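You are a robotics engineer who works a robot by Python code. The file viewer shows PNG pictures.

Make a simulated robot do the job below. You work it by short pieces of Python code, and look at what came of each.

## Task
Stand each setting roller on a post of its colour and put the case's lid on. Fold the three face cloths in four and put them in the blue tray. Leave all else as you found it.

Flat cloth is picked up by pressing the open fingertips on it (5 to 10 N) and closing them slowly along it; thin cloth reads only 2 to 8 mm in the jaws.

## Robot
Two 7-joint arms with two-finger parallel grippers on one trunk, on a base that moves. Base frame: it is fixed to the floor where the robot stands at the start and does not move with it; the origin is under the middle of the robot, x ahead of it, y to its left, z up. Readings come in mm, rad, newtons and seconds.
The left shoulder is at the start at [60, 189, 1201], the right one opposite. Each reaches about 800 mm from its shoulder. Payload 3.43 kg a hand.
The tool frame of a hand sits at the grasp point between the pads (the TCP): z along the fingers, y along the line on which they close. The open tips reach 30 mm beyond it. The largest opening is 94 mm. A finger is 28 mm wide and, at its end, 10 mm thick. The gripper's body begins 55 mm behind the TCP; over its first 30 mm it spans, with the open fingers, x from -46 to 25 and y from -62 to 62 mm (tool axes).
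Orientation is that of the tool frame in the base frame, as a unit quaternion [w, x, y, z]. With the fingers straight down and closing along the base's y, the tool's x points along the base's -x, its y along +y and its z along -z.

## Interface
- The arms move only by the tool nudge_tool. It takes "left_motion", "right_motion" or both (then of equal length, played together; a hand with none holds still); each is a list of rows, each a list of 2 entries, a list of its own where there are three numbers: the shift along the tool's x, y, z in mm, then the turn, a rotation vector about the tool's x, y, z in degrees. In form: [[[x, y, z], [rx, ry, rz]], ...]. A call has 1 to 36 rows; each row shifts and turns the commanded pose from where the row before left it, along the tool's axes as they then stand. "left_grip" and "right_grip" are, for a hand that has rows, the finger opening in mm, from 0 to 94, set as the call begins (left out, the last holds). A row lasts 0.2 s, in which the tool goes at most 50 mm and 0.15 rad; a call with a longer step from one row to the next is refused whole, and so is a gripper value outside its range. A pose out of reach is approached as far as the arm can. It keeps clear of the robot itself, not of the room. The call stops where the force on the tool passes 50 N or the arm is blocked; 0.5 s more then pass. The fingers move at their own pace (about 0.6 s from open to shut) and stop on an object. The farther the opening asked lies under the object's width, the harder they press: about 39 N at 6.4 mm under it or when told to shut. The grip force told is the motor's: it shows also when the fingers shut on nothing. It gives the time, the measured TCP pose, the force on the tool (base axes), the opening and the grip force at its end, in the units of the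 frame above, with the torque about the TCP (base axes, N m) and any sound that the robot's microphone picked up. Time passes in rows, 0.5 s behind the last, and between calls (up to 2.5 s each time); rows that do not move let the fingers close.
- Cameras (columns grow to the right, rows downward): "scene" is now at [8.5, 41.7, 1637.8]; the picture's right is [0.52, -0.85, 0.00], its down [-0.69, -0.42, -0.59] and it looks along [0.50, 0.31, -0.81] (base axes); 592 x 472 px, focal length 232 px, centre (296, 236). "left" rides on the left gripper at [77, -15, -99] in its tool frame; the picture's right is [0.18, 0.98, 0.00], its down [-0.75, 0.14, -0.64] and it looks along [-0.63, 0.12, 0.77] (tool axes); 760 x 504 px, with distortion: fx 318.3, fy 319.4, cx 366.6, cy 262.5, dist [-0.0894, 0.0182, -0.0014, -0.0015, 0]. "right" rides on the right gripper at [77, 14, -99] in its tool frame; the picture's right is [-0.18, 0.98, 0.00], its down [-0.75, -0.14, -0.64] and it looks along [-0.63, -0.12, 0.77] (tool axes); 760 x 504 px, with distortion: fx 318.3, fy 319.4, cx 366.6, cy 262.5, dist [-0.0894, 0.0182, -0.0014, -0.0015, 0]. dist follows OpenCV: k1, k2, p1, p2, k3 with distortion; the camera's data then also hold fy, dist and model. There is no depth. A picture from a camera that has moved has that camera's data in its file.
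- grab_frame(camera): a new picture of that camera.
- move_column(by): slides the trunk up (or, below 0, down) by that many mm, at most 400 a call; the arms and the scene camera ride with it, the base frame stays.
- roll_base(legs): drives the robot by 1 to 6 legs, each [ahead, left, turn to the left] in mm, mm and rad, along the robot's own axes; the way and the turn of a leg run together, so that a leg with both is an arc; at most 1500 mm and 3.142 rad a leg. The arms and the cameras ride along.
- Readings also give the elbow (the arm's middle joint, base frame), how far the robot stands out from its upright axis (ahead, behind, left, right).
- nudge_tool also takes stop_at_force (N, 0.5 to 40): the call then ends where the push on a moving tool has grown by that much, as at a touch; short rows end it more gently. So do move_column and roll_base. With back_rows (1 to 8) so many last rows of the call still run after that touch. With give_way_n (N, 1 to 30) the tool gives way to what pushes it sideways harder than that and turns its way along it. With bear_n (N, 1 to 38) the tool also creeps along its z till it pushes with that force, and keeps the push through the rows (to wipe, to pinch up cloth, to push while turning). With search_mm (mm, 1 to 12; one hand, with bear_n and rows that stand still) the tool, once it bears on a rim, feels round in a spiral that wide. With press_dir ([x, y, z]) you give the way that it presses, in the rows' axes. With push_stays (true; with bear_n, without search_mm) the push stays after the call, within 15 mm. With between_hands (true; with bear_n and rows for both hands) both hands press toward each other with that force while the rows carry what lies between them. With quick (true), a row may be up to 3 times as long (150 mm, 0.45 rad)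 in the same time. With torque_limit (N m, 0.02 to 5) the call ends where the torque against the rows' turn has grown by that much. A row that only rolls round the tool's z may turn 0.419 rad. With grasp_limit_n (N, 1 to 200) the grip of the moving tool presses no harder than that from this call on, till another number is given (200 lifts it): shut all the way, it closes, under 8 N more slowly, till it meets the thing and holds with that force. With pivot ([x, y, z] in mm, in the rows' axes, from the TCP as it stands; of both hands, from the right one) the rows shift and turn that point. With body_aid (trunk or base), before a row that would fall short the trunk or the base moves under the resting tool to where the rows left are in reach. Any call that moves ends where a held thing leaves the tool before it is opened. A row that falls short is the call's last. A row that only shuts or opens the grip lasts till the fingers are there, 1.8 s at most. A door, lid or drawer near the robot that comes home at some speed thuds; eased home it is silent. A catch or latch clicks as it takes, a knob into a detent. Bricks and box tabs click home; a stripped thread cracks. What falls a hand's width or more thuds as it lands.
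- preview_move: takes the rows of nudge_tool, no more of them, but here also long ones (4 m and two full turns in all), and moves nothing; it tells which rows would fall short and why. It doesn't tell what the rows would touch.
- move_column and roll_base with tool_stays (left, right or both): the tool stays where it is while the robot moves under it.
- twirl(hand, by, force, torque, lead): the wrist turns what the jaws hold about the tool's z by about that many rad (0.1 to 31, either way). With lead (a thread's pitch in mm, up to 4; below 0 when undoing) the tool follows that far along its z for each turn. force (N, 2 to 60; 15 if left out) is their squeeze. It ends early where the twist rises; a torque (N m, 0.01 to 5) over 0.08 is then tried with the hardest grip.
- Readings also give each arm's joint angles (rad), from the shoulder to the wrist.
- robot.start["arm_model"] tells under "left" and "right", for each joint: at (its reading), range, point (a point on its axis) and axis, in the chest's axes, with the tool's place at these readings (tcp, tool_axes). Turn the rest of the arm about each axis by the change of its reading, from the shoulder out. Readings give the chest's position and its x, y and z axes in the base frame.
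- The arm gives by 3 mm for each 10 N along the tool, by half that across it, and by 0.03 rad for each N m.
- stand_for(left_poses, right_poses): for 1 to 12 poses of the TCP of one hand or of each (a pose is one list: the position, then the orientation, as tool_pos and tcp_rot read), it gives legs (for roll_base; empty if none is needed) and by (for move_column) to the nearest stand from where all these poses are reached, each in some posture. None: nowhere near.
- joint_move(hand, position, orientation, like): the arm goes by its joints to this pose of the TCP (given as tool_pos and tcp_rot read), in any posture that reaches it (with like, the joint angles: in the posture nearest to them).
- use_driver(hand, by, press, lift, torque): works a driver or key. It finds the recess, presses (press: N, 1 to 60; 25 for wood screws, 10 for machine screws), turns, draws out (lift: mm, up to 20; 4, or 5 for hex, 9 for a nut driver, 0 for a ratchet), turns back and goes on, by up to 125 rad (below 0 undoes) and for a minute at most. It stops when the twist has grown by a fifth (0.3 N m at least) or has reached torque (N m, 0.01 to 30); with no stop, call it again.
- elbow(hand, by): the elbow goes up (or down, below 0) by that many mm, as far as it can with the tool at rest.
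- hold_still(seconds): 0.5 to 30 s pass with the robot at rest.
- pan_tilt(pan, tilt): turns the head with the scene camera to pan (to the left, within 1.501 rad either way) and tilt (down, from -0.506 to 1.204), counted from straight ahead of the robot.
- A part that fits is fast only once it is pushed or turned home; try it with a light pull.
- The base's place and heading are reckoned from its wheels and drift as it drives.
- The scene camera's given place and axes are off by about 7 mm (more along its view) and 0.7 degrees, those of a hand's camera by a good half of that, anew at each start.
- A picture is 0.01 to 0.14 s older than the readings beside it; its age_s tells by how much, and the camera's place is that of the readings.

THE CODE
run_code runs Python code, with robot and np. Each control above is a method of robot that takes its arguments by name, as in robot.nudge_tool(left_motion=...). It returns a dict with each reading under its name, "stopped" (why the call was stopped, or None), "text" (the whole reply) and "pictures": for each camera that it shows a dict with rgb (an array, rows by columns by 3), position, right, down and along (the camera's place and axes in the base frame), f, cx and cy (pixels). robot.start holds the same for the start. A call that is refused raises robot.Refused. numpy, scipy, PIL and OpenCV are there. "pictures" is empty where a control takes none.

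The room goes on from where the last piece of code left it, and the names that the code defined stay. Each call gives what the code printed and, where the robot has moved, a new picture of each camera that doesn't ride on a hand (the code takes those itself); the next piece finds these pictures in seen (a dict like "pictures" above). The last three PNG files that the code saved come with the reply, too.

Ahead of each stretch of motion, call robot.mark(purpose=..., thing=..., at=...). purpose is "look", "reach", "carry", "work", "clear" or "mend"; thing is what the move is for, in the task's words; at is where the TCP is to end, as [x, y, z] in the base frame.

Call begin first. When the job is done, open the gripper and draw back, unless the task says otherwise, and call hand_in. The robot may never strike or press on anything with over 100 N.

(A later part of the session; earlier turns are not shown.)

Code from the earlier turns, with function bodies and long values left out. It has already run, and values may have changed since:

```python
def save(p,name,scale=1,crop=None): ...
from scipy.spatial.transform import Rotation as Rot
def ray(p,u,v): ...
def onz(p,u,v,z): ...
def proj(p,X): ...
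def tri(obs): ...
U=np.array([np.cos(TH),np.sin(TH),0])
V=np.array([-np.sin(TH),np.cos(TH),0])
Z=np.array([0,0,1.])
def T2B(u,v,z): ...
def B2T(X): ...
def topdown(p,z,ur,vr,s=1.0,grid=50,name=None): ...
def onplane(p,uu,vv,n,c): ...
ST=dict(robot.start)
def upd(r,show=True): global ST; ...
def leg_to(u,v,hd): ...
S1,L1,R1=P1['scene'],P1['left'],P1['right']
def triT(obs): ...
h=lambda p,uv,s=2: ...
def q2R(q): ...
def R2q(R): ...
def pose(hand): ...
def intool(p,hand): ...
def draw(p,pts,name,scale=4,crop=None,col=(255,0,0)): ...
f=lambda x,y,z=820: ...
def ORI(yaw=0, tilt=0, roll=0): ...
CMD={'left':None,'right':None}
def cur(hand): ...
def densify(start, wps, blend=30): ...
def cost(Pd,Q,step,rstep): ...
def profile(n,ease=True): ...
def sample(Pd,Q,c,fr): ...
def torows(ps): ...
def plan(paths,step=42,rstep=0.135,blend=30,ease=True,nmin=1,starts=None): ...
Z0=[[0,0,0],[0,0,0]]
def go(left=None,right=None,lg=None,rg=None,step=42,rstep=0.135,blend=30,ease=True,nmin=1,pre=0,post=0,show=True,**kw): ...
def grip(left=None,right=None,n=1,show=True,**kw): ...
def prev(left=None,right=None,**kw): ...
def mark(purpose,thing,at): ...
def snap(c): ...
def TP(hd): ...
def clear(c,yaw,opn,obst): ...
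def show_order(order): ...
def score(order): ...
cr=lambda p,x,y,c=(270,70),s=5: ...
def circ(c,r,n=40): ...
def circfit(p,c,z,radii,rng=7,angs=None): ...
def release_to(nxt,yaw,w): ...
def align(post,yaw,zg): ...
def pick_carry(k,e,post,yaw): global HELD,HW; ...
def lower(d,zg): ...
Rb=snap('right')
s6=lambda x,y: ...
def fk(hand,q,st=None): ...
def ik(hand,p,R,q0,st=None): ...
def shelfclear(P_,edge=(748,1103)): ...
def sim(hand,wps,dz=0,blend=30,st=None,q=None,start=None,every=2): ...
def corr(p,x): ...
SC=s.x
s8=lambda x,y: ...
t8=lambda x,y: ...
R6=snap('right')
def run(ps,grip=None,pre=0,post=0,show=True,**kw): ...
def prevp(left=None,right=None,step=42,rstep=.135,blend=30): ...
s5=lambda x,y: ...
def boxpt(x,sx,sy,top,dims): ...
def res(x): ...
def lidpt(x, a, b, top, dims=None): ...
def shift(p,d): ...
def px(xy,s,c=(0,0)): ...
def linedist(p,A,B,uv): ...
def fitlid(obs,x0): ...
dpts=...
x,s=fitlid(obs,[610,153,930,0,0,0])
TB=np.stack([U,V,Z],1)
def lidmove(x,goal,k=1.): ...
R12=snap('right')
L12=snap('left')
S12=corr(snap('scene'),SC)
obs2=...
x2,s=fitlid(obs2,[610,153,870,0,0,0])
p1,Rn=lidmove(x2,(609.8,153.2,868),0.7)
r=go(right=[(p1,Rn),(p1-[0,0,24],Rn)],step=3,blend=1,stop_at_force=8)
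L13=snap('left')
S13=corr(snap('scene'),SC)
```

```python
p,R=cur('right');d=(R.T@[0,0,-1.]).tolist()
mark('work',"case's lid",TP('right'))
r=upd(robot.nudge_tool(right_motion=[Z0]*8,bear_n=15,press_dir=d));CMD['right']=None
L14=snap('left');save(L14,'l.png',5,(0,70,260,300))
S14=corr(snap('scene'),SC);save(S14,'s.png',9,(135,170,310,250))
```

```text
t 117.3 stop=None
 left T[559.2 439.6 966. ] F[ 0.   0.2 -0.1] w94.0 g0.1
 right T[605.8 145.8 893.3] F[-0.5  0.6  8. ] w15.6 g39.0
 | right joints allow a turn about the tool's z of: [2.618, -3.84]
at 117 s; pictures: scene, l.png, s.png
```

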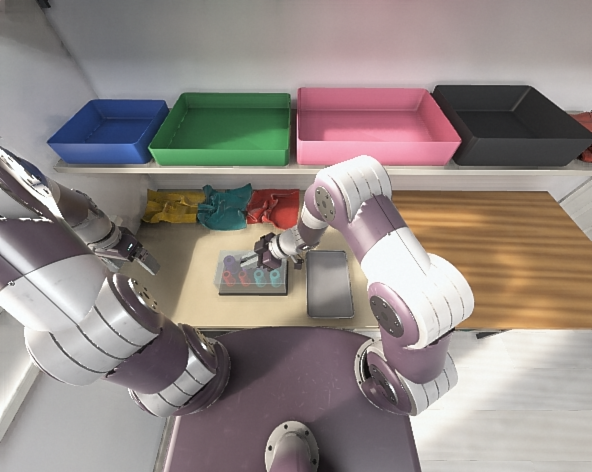

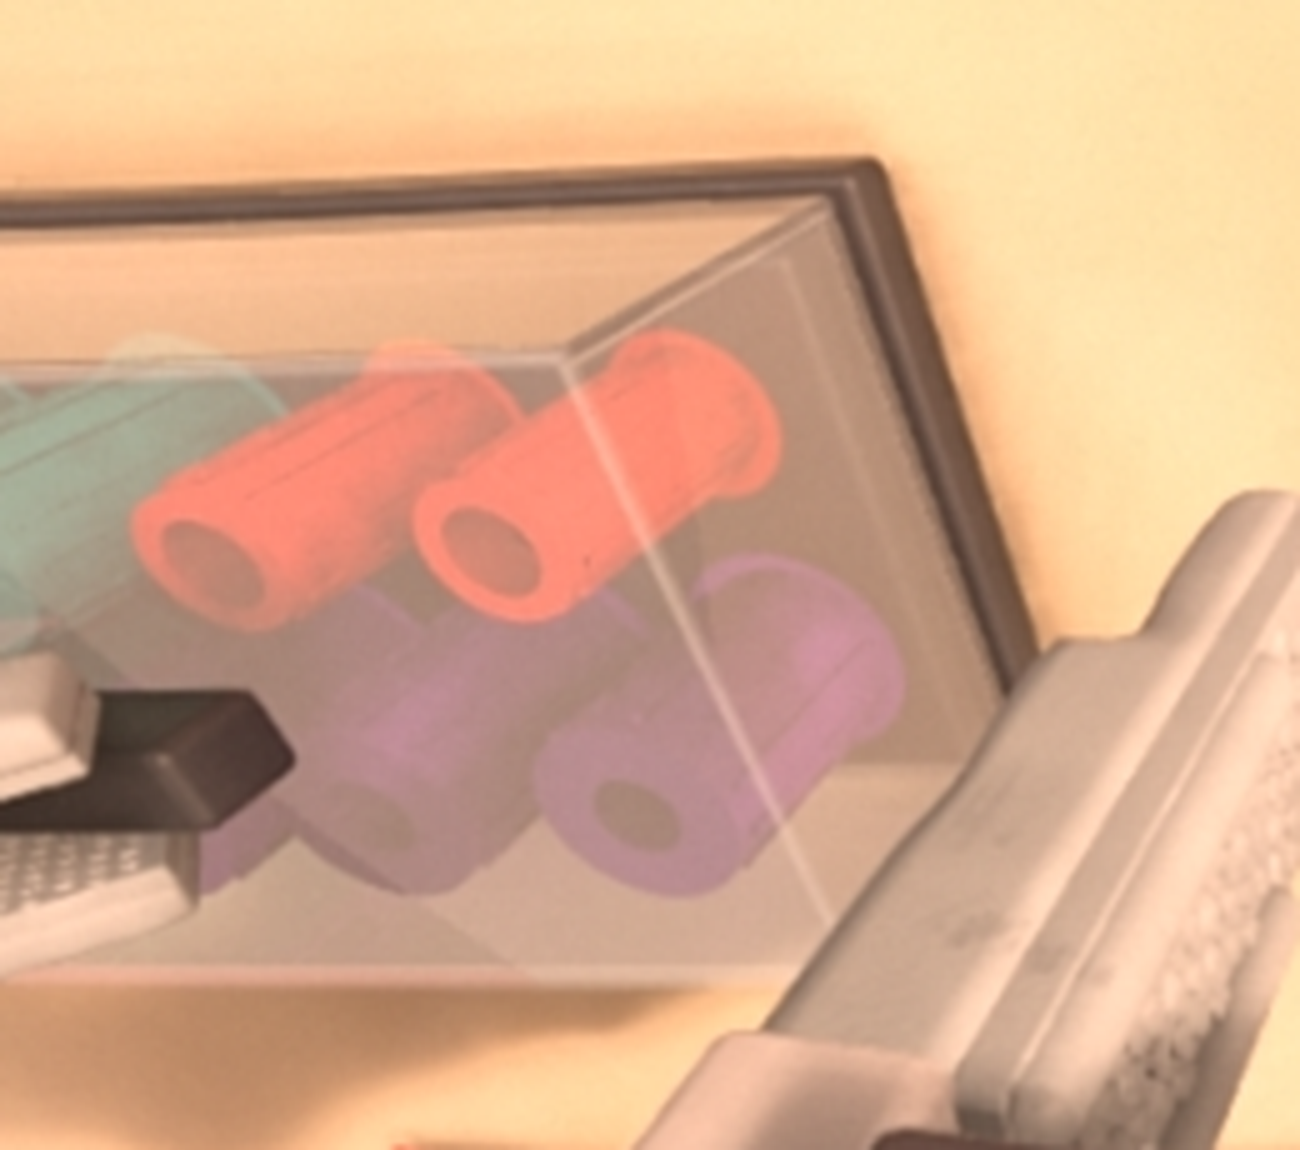

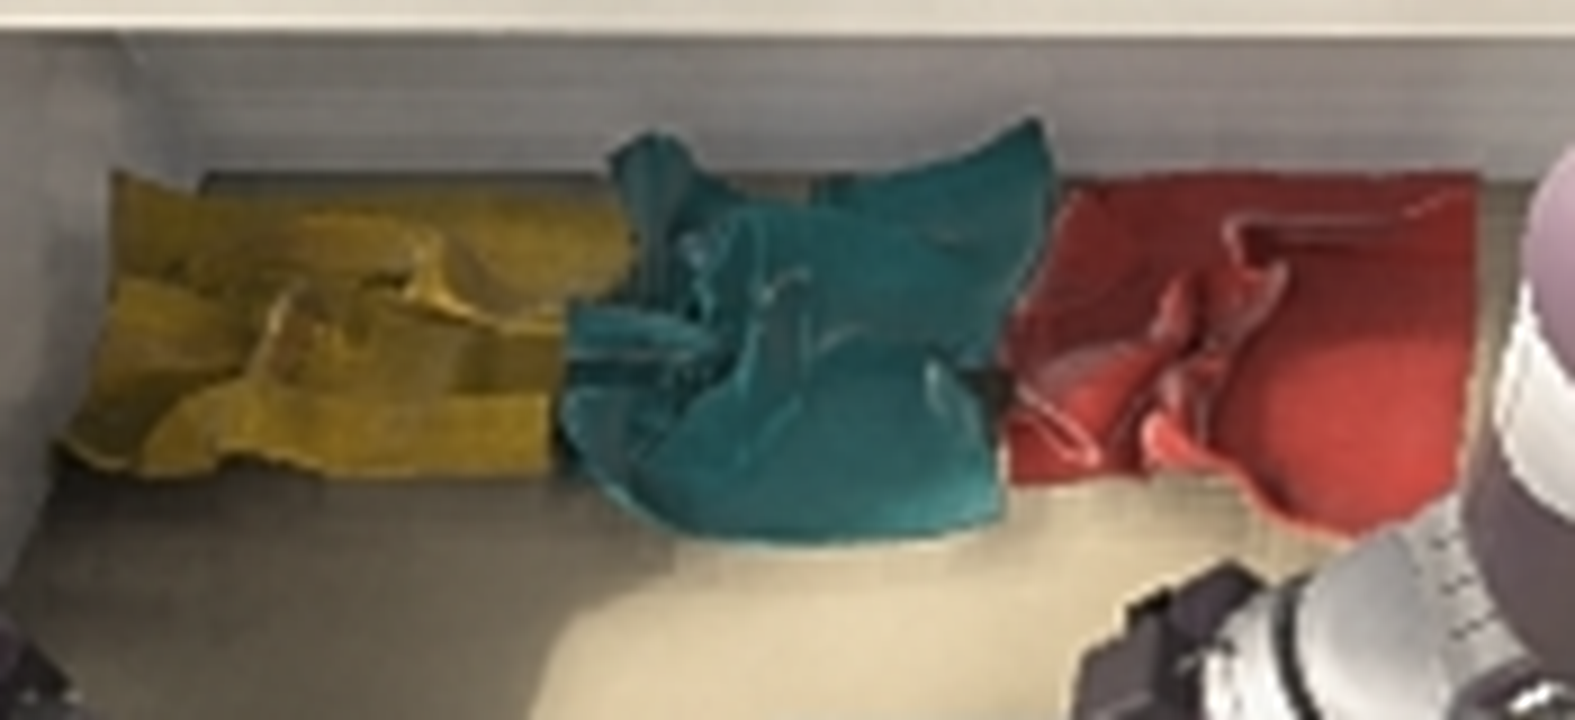

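```python
s9=lambda x,y:(S14,135+(x+.5)/9-.5,170+(y+.5)/9-.5)
print('teal NR',triT([s9(1003,520),h(R6,(1297,365))]),triT([s9(1003,520),h(L1,(585,597))]))
print('red NL',triT([s9(1010,487),h(R6,(1268,374))]),triT([h(Rb,(1333,533)),h(R6,(1268,374))]))
print('teal NL',triT([s9(565,400),h(R1,(1377,635))]),B2T(onz(*s9(565,400),790)),B2T(onz(*s9(560,470),760)))
print('yellow NR',B2T(onz(*s9(550,472),758)),triT([s9(550,472),h(R1,(1380,582))]))
topdown(S14,760,(740,1100),(-50,700),2,50,'s.png')
save(R1,'r.png',7,(590,255,760,400))
def jpath(hand,q0,q1,n=9):
    for a in np.linspace(0,1,n):
        P_,Rr=fk(hand,np.array(q0)+(np.array(q1)-q0)*a);print(B2T(P_[-1]),'tip',B2T(P_[-1]+Rr@[14,0,30]),'cam',B2T(P_[-1]+Rr@[77,0,-99]),'shelf %.0f'%shelfclear(P_,(748,1090)))
q0,e=ik('right',T2B(606,115,945),ORI(88,50),np.array(ST['right_joint angles']))
q1,e=ik('right',T2B(765,190,880),ORI(20,30),np.array([-.7,.5,1.,.8,-.6,.4,.2]));print(np.round(q0*100),np.round(q1*100),e)
jpath('right',q0,q1)
sim('left',[((690,420,910),ORI(10,8)),((770,400,880),ORI(10,30))]);
```

```text
teal NR (array([821.2, 206.5, 772.7]), [3.9, 3.9]) (array([819.8, 208.7, 769.4]), [0.6, 0.6])
red NL (array([841.7, 207.8, 766.8]), [2.0, 2.0]) (array([842.2, 204.1, 769.1]), [1.1, 1.1])
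teal NL (array([860.7, 396.3, 803.9]), [3.5, 3.5]) [868.8 405.3 790. ] [853. 414. 760.]
yellow NR [853.4 419.3 758. ] (array([841.9, 410.2, 774.1]), [1.1, 1.1])
[ -42.   29.   54.  192. -148.  -77.   52.] [-74.  57.  95.  67. -41.  49.  70.] 0.03278118199488658
[606. 115. 945.] tip [606.5 129.  915. ] cam [601.6 -10.3 949.6] shelf 100
[658.6 127.7 933.6] tip [663.1 139.6 903. ] cam [633.7   5.3 944.4] shelf 81
[703.7 137.7 925.8] tip [711.1 147.2 894.9] cam [658.5  21.6 940.6] shelf 64
[739.7 145.5 919.8] tip [748.9 152.6 888.8] cam [675.7  39.  937.3] shelf 51
[765.6 152.2 914.1] tip [775.5 157.2 882.9] cam [685.4  57.9 934.3] shelf 42
[780.9 159.  907.5] tip [790.5 162.1 876. ] cam [687.7  78.6 931.3] shelf 37
[785.7 167.  899.5] tip [793.9 168.8 867.4] cam [683.2 101.  928.8] shelf 35
[780.2 177.1 890.1] tip [786.1 178.2 857.5] cam [672.3 125.1 927.2] shelf 35
[765. 190. 880.] tip [767.7 191.  847. ] cam [655.8 150.2 927.2] shelf 38
[559.2 439.6 966. ] err 0 q [ 75  23  26 195   0  70 -93] elb [ 413.2  303.8 1356.7] wr [ 559.3  440.  1171. ] shelf 141
[611.9 431.7 943.4] err 0 q [ 66  34  27 186   5  62 -73] elb [ 445.7  312.  1338.5] wr [ 600.4  431.2 1148.1] shelf 100
[680.  421.2 914.4] err 0 q [ 56  48  28 173  13  50 -54] elb [ 485.1  315.8 1311.4] wr [ 647.4  416.4 1116.8] shelf 52
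[740.  407.5 891.3] err 0 q [ 49  50  41 163  47  25 -74] elb [ 506.6  310.8 1287.2] wr [ 665.3  394.4 1081.7] shelf 37
[770. 400. 880.] err 0 q [  46   35   84  133   86   18 -109] elb [ 501.2  300.4 1256.3] wr [ 669.1  382.2 1057.6] shelf 43
at 117 s; pictures: s.png, r.png
```

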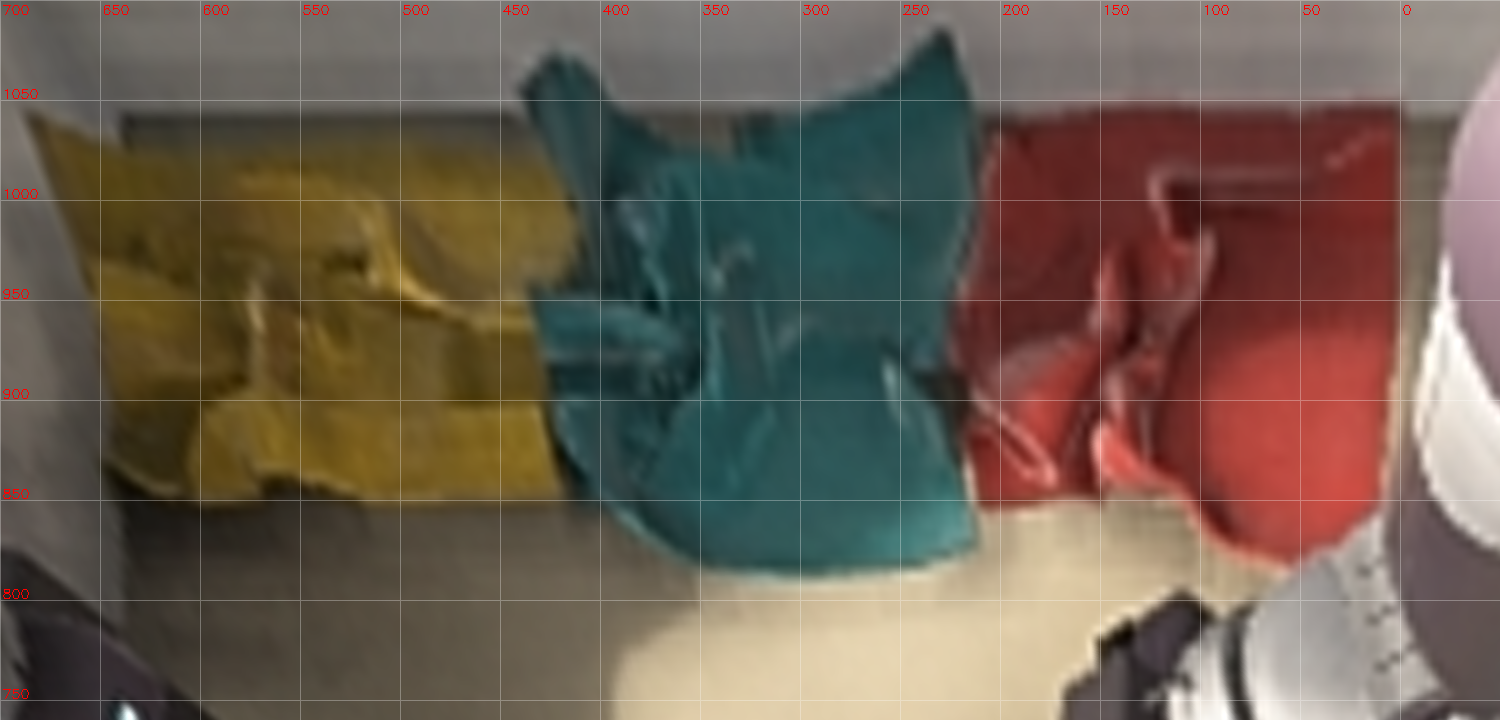

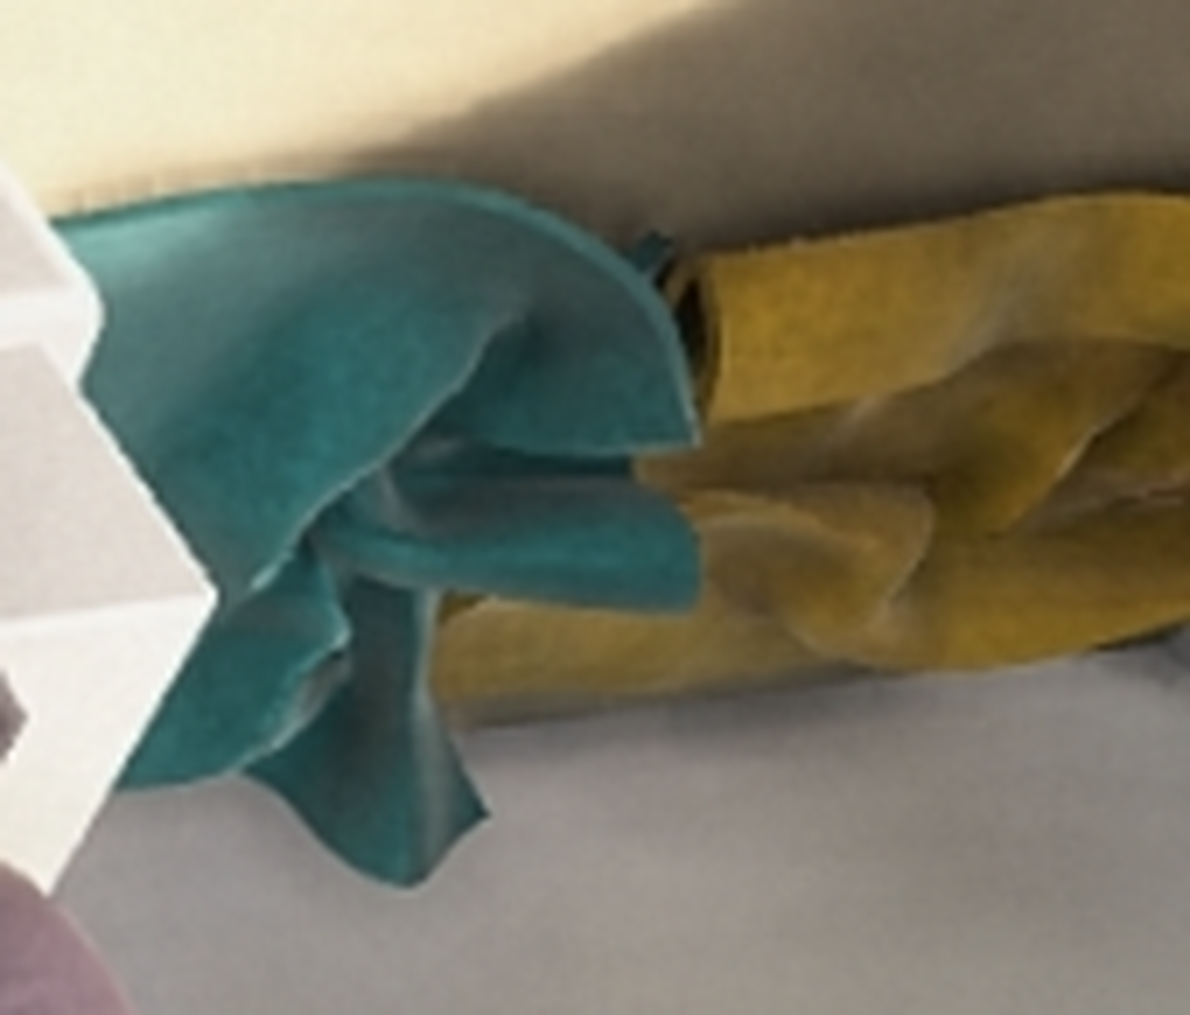

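```python
mark('clear',"case's lid",(606,115,945))
grip(right=45,show=False)
go(right=[((606,135,915),None),((606,115,945),ORI(88,50))],step=28,blend=10,show=False)
mark('reach','teal face cloth',(820,225,790))
r=upd(robot.joint_move(hand='right',position=T2B(760,185,875).tolist(),orientation=R2q(ORI(20,30)),like=q1.tolist()));CMD['right']=None
wl=[((680,400,905),ORI(15,8)),((775,385,868),ORI(20,28))]
assert prevp(left=wl)
mark('reach','teal face cloth',(850,395,800))
go(left=wl,lg=60)
print(ST['left_joint angles'],ST['right_joint angles'])
R15=snap('right');L15=snap('left');S15=corr(snap('scene'),SC)
save(R15,'r.png',2);save(L15,'l.png',2)
```

```text
t 121.7 stop=None
 left T[559.5 439.2 966.1] F[ 0.2  0.1 -0.1] w94.0 g0.0
 right T[759.5 185.6 874.5] F[-2.6  0.2  1.6] w44.6 g0.0
8 rows: every row is in reach
t 123.8 stop=None
 left T[774.6 385.1 868.1] F[ 0.1  0.  -0.4] w60.0 g0.0
 right T[759.5 185.7 874.6] F[-2.6  0.2  1.6] w44.6 g0.0
 | left joints allow a turn about the tool's z of: [2.967, -5.76]
[0.372, 0.606, 0.351, 1.684, 0.318, 0.012, -0.333] [-0.742, 0.614, 0.724, 0.977, -0.539, 0.38, 0.85]
at 124 s; pictures: scene, r.png, l.png
```

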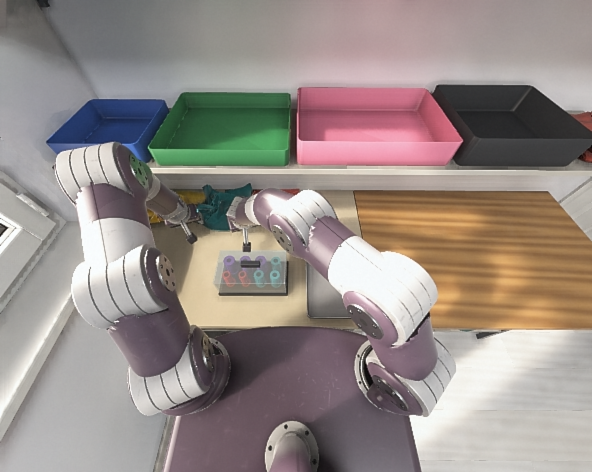

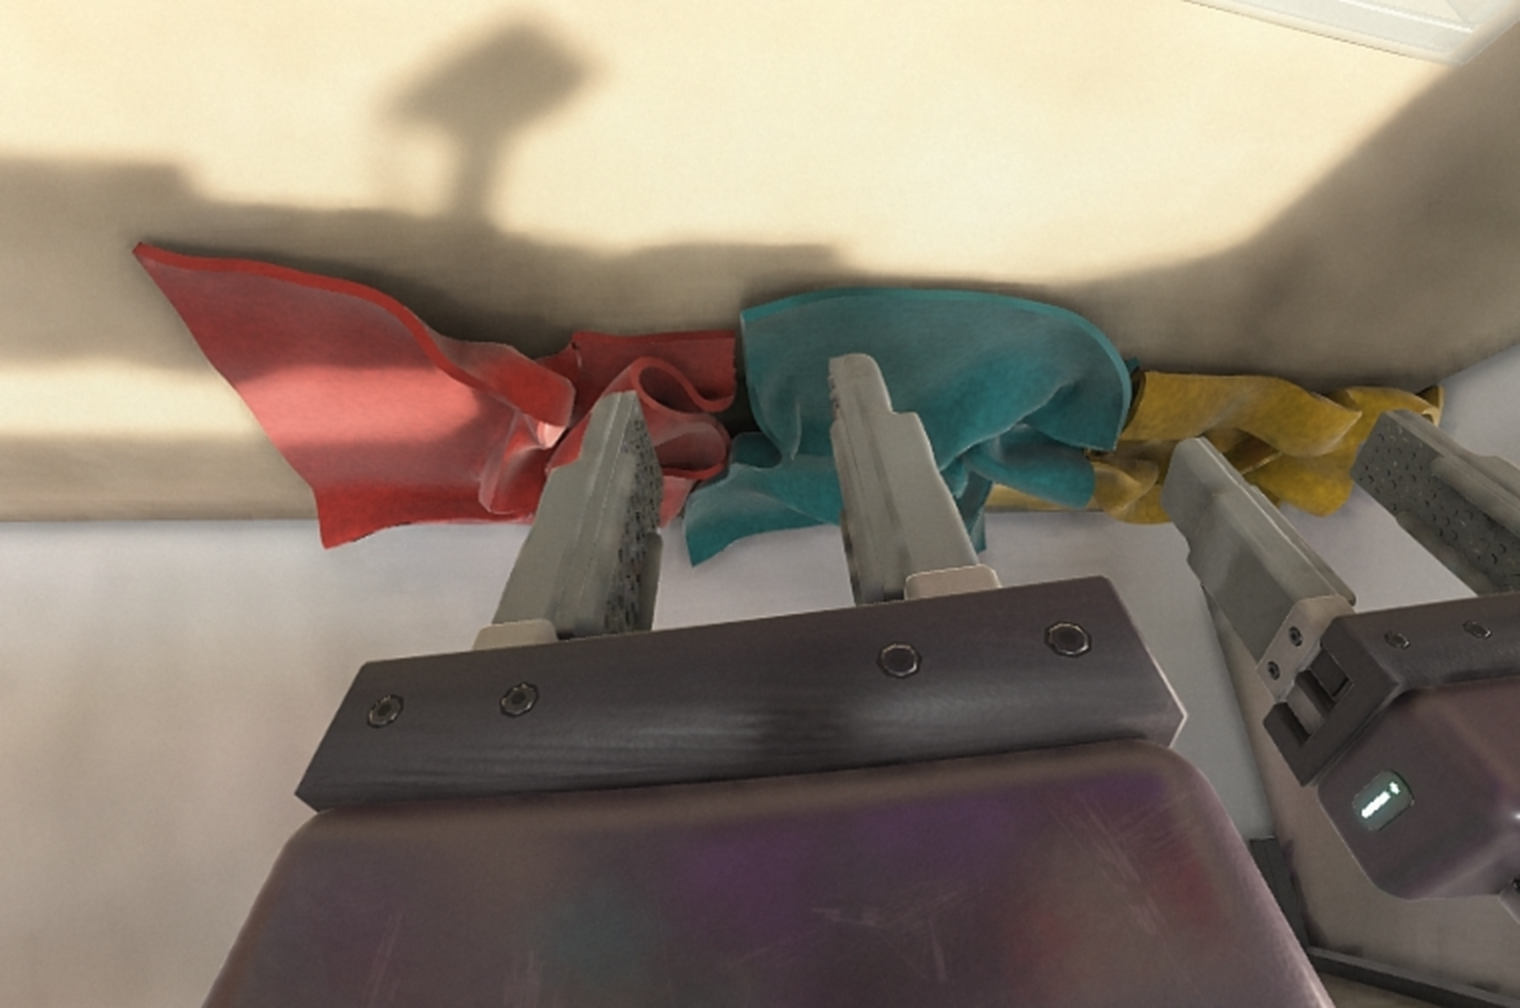

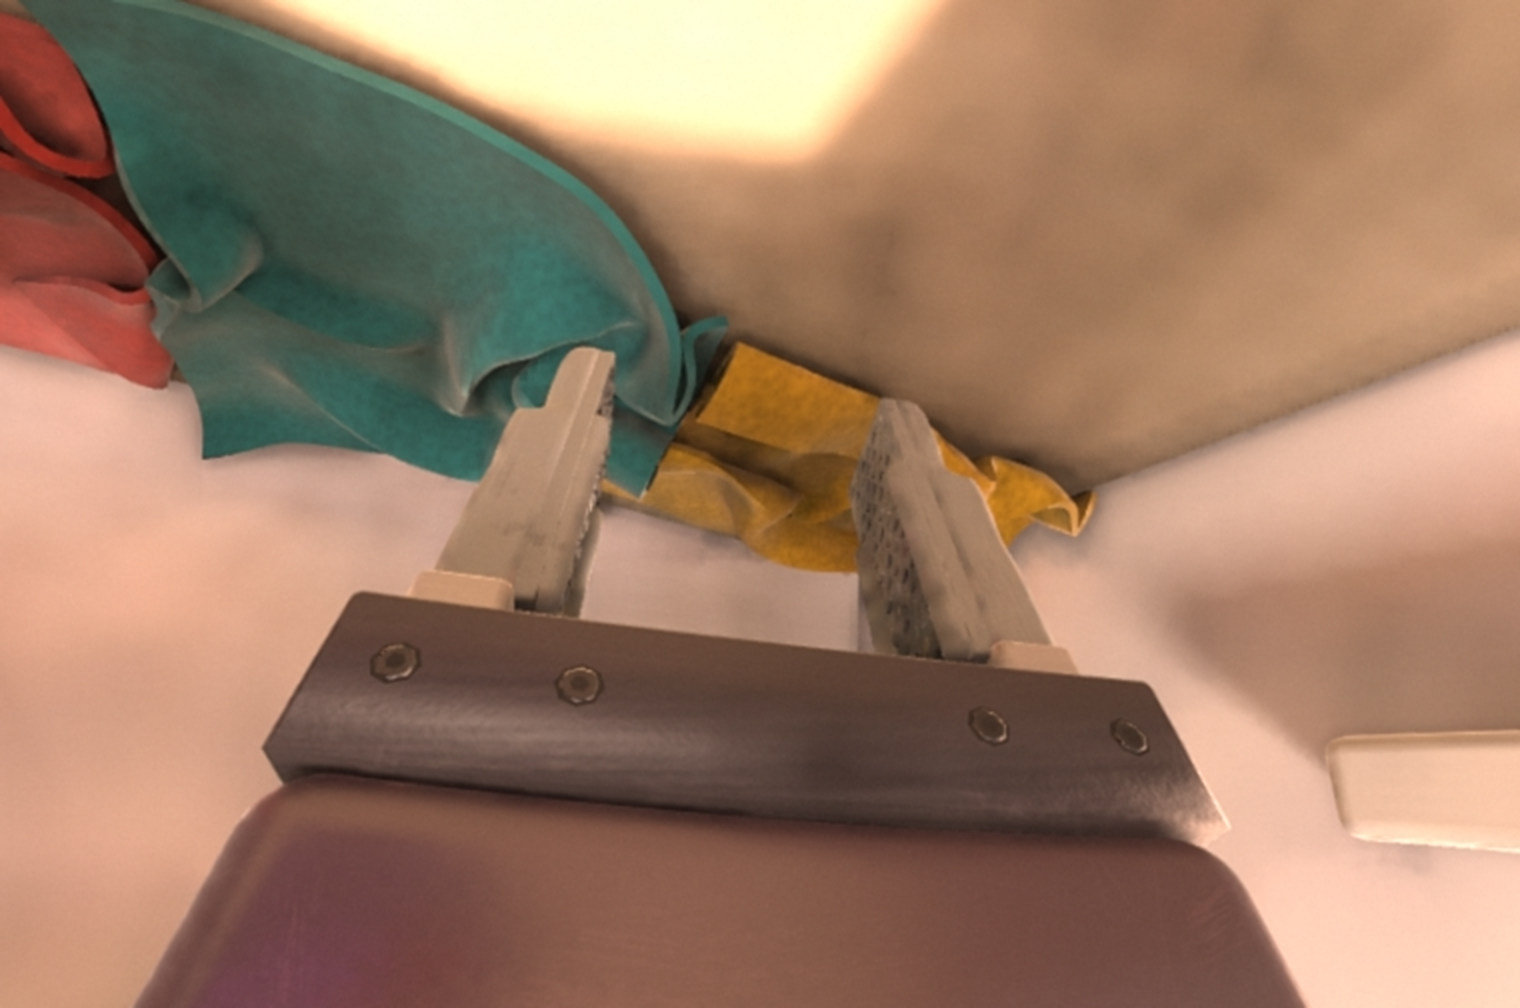

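```python
print('teal NR',triT([h(R15,(741,312)),h(R6,(1297,365)),h(L1,(585,597))]))
print('red NL',triT([h(R15,(735,333)),h(R6,(1268,374))]))
print('teal tip',triT([h(R15,(1136,358)),h(L15,(725,318))]),'ridge',triT([h(R15,(1115,450)),h(L15,(672,424))]),'yellow',triT([h(R15,(1146,373)),h(L15,(737,343))]))
print('red loop',triT([h(R15,(735,400)),h(L15,(113,170))]), 'red NR',B2T(onz(*h(R15,(139,242)),756)))
print('edge',[B2T(onz(*h(R15,uv),757)) for uv in[(745,308),(800,293),(850,287),(950,289)]])
print('shelf',shelfclear(fk('left',ST['left_joint angles'])[0],(748,1090)),shelfclear(fk('right',ST['right_joint angles'])[0],(748,1090)))
save(R15,'r.png',7,(280,130,460,290));save(L15,'l.png',8,(280,120,420,250))
```

```text
teal NR (array([824.7, 209.1, 770.9]), [1.4, 3.0, 3.9])
red NL (array([847.8, 212.7, 764.3]), [0.6, 0.6])
teal tip (array([842.4, 406. , 765.3]), [2.8, 2.8]) ridge (array([866.5, 400.6, 800.9]), [3.2, 3.2]) yellow (array([846.6, 414. , 770.3]), [2.9, 2.9])
red loop (array([875.1, 217.3, 774.7]), [2.5, 2.5]) red NR [818.5  13.6 756. ]
edge [array([840.5, 216.2, 757. ]), array([830.1, 235.9, 757. ]), array([825. , 254.7, 757. ]), array([821.8, 296.4, 757. ])]
shelf 26.851489307720954 46.126640958590116
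at 124 s; pictures: r.png, l.png
```

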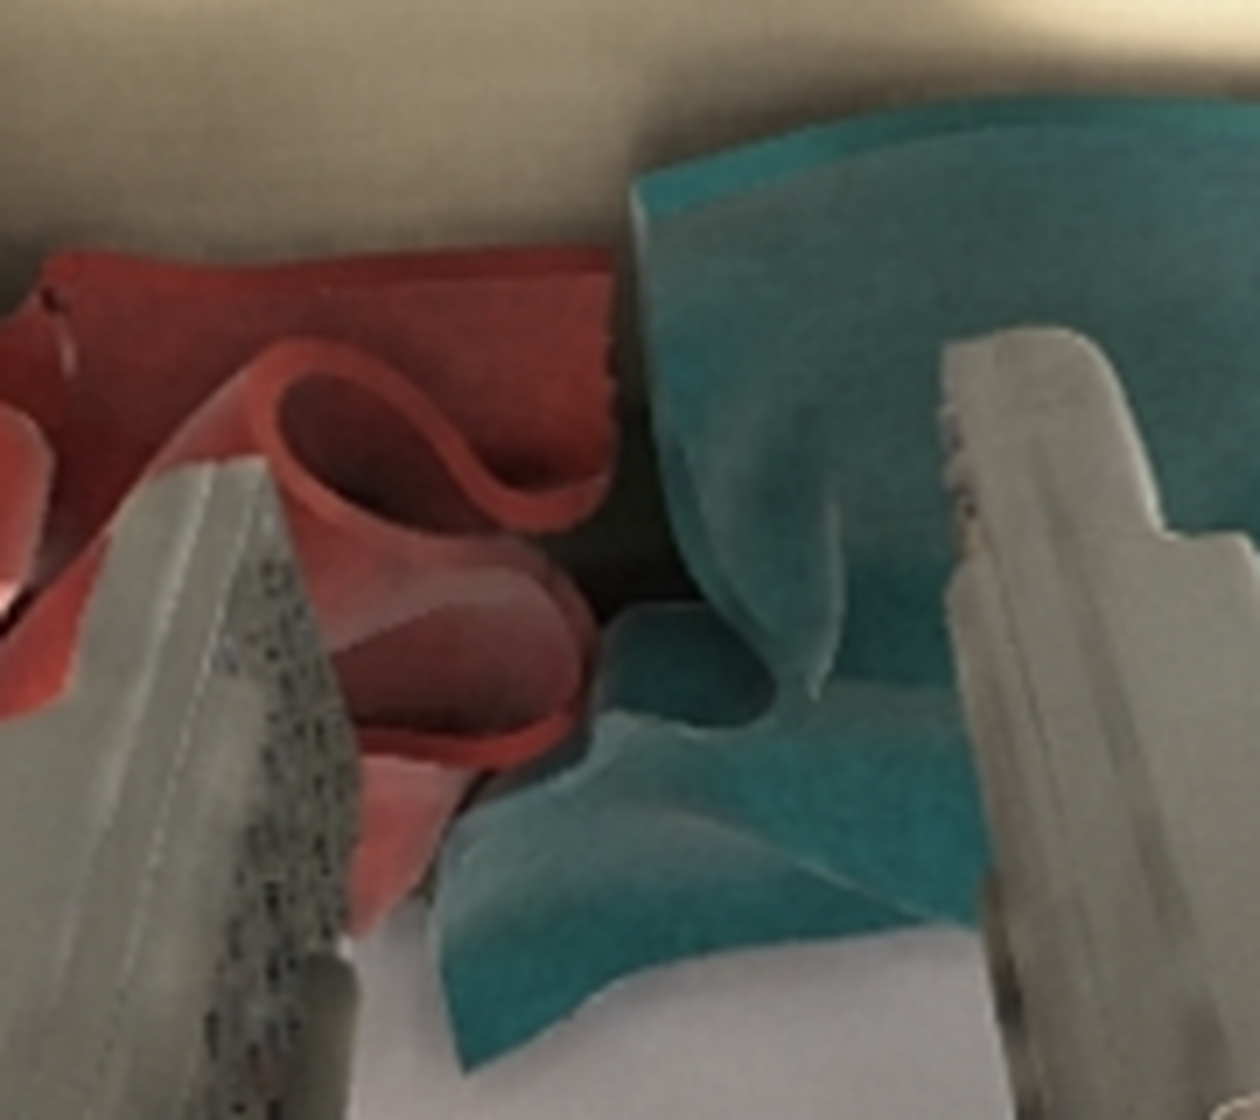

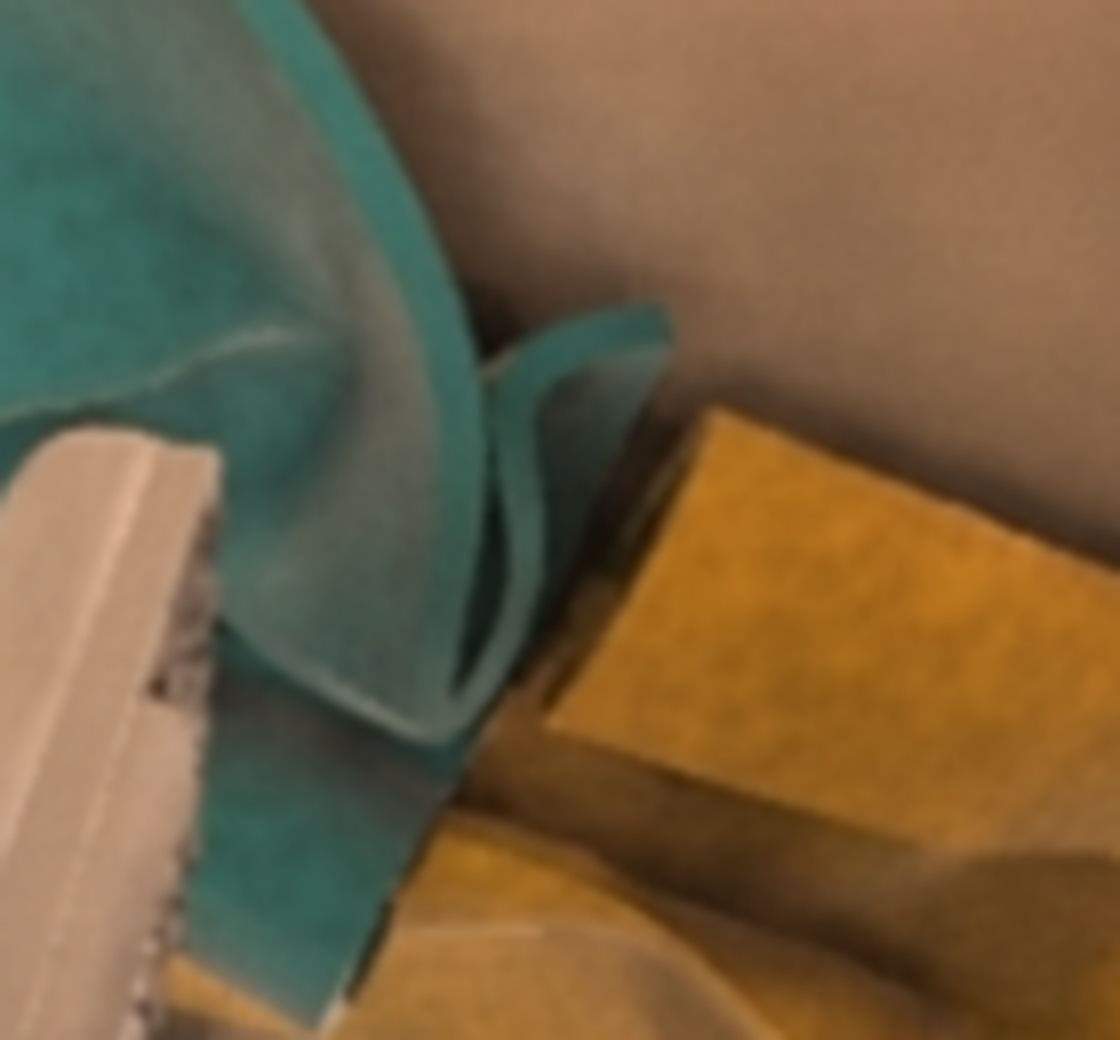

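```python
def tipTCP(c,R,x=13):
    # TCP so that the near edge of the fingertips' middle is at table point c
    return B2T(T2B(*c)-R@np.array([x,0,30.]))
def down(hd): return (cur(hd)[1].T@[0,0,-1.]).tolist()
def pinch(hd,n=6,lim=36,rows=8):
    r=upd(robot.nudge_tool(**{hd+'_motion':[Z0]*rows,hd+'_grip':0},bear_n=n,press_dir=down(hd),grasp_limit_n=lim));CMD[hd]=None;return r
Rg=ORI(10,32);g=tipTCP((827,227,756),Rg);print(g)
mark('reach','teal face cloth',g)
wp=[(g+[-8,-2,45],Rg),(g+[0,0,22],Rg)]
assert prevp(right=wp+[(g-[0,0,5],Rg)])
go(right=wp,step=30,blend=12,rg=46)
R16=snap('right')
r=go(right=[(g-[0,0,5],Rg)],step=4,stop_at_force=4,ease=False)
R17=snap('right')
save(R16,'r.png',3,(200,100,540,330));save(R17,'r2.png',3,(200,100,540,330))
```

```text
[822.2 226.2 788.3]
5 rows: every row is in reach
t 125.2 stop=None
 left T[774.9 385.1 868.4] F[0.  0.1 0. ] w60.0 g0.1
 right T[822.5 225.4 810.4] F[-2.9 -0.3  1.7] w44.6 g0.0
 | right joints allow a turn about the tool's z of: [2.094, -4.014]
t 126.7 stop=stopped in row 5 (right hand): the force on the tool changed by as much as was asked; the commanded pose now lies on the row's line, as far along as the tool got
 left T[774.9 385.2 868.3] F[-0.2  0.3  0.2] w60.0 g0.0
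 right T[822.8 226.3 799. ] F[-2.6  0.2  3.8] w44.6 g0.0
 | right joints allow a turn about the tool's z of: [2.094, -4.014] | stopped in row 5 (right hand): the force on the tool changed by as much as was asked; the commanded pose now lies on the row's line, as far along as the tool got
at 127 s; pictures: scene, r.png, r2.png
```

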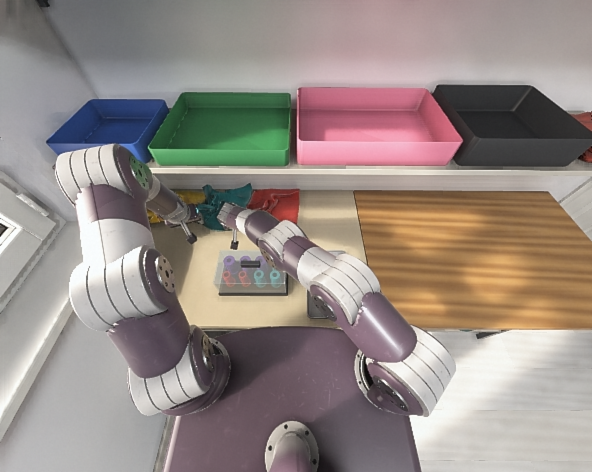

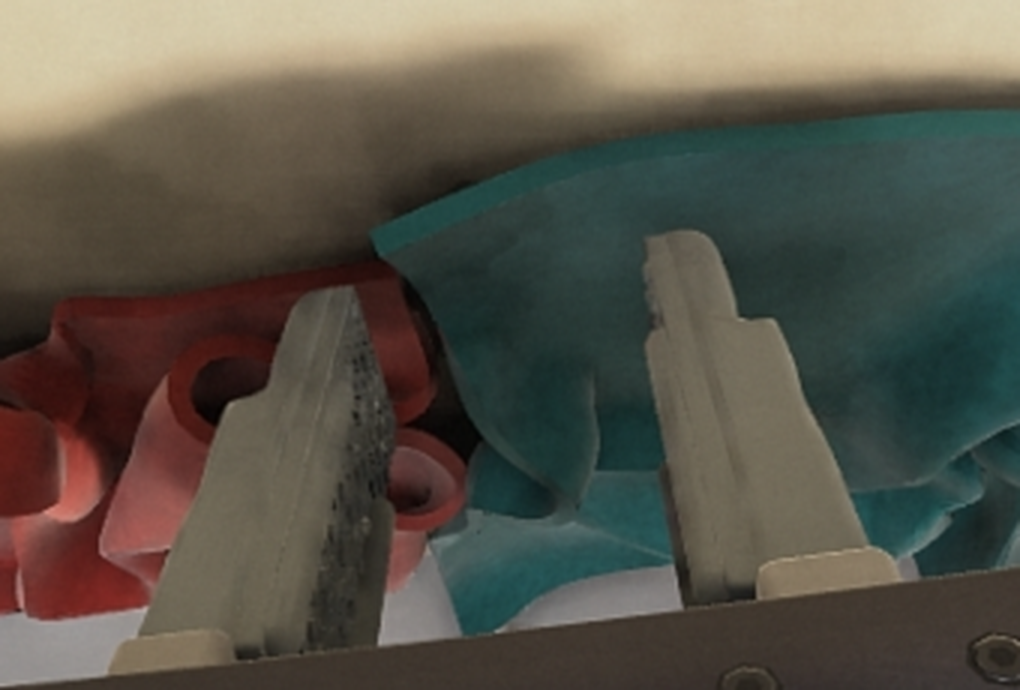

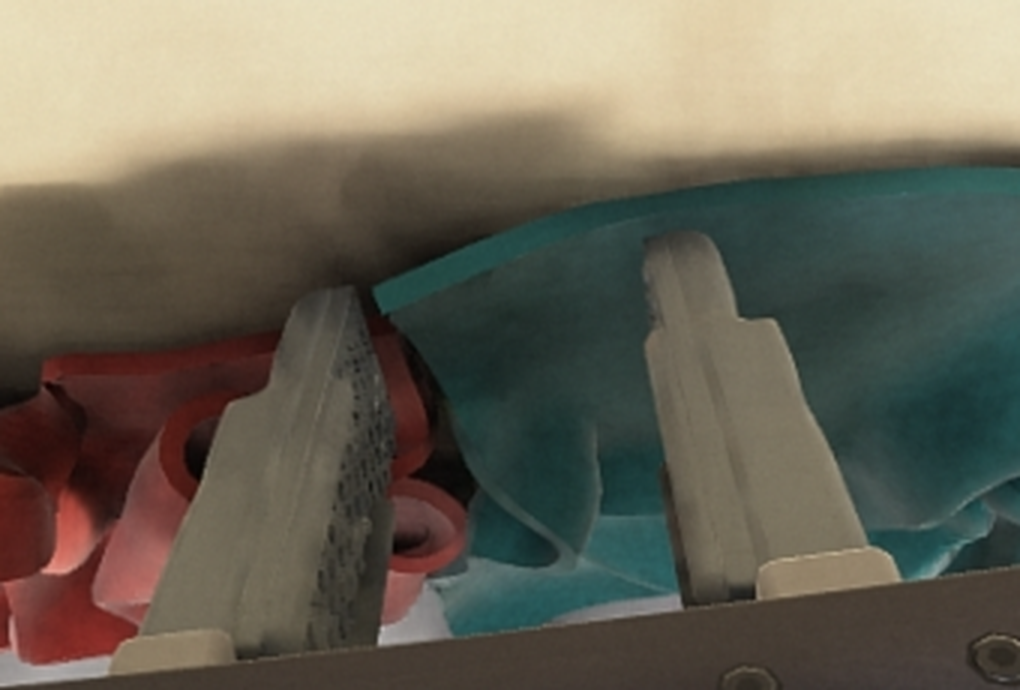

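```python
pinch('right')
R18=snap('right');save(R18,'r.png',4,(220,110,520,330))
```

```text
t 129.1 stop=None
 left T[774.9 385.1 868.4] F[-0.1  0.   0. ] w60.0 g0.0
 right T[822.  226.2 798.9] F[-2.9 -0.6  5.2] w3.2 g38.8
 | right joints allow a turn about the tool's z of: [2.094, -4.014]
at 129 s; pictures: scene, r.png
```

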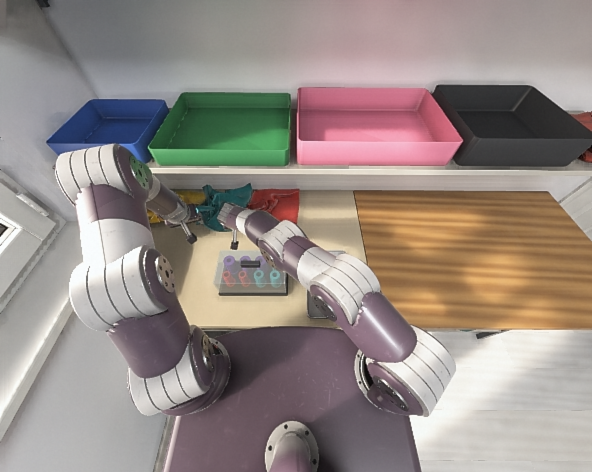

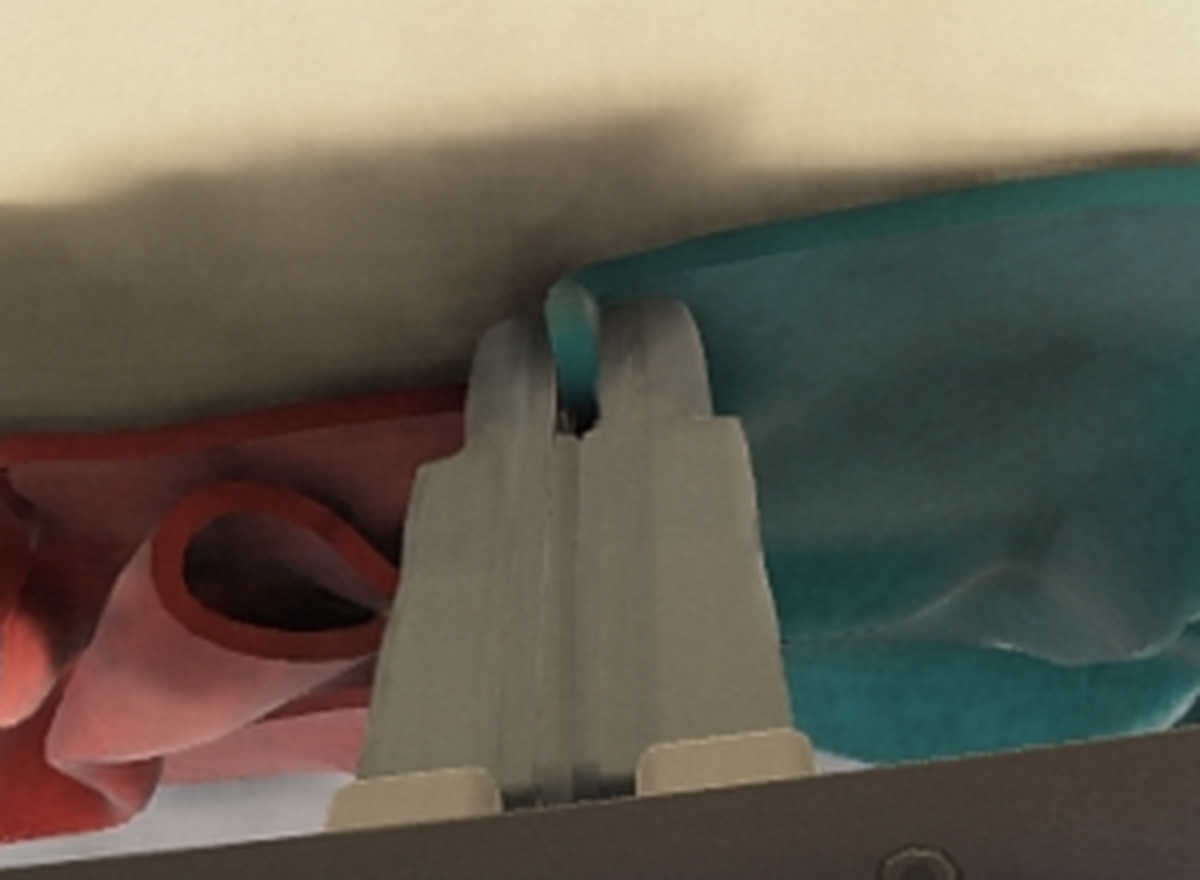

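```python
wp=[((810,205,850),None),((748,35,872),ORI(5,28))]
assert prevp(right=wp)
mark('work','teal face cloth',wp[-1][0])
go(right=wp,step=28,blend=25)
R19=snap('right');L19=snap('left');S19=corr(snap('scene'),SC)
save(R19,'r.png',2);save(L19,'l.png',2);save(S19,'s.png',7,(135,165,330,270))
```

```text
7 rows: every row is in reach
t 131.6 stop=None
 left T[774.9 385.1 868.5] F[0.1 0.  0. ] w60.0 g0.1
 right T[747.7  34.9 870.9] F[-2.8  0.1  1.4] w3.1 g39.3
 | right joints allow a turn about the tool's z of: [2.269, -4.887]
at 132 s; pictures: scene, r.png, l.png, s.png
```

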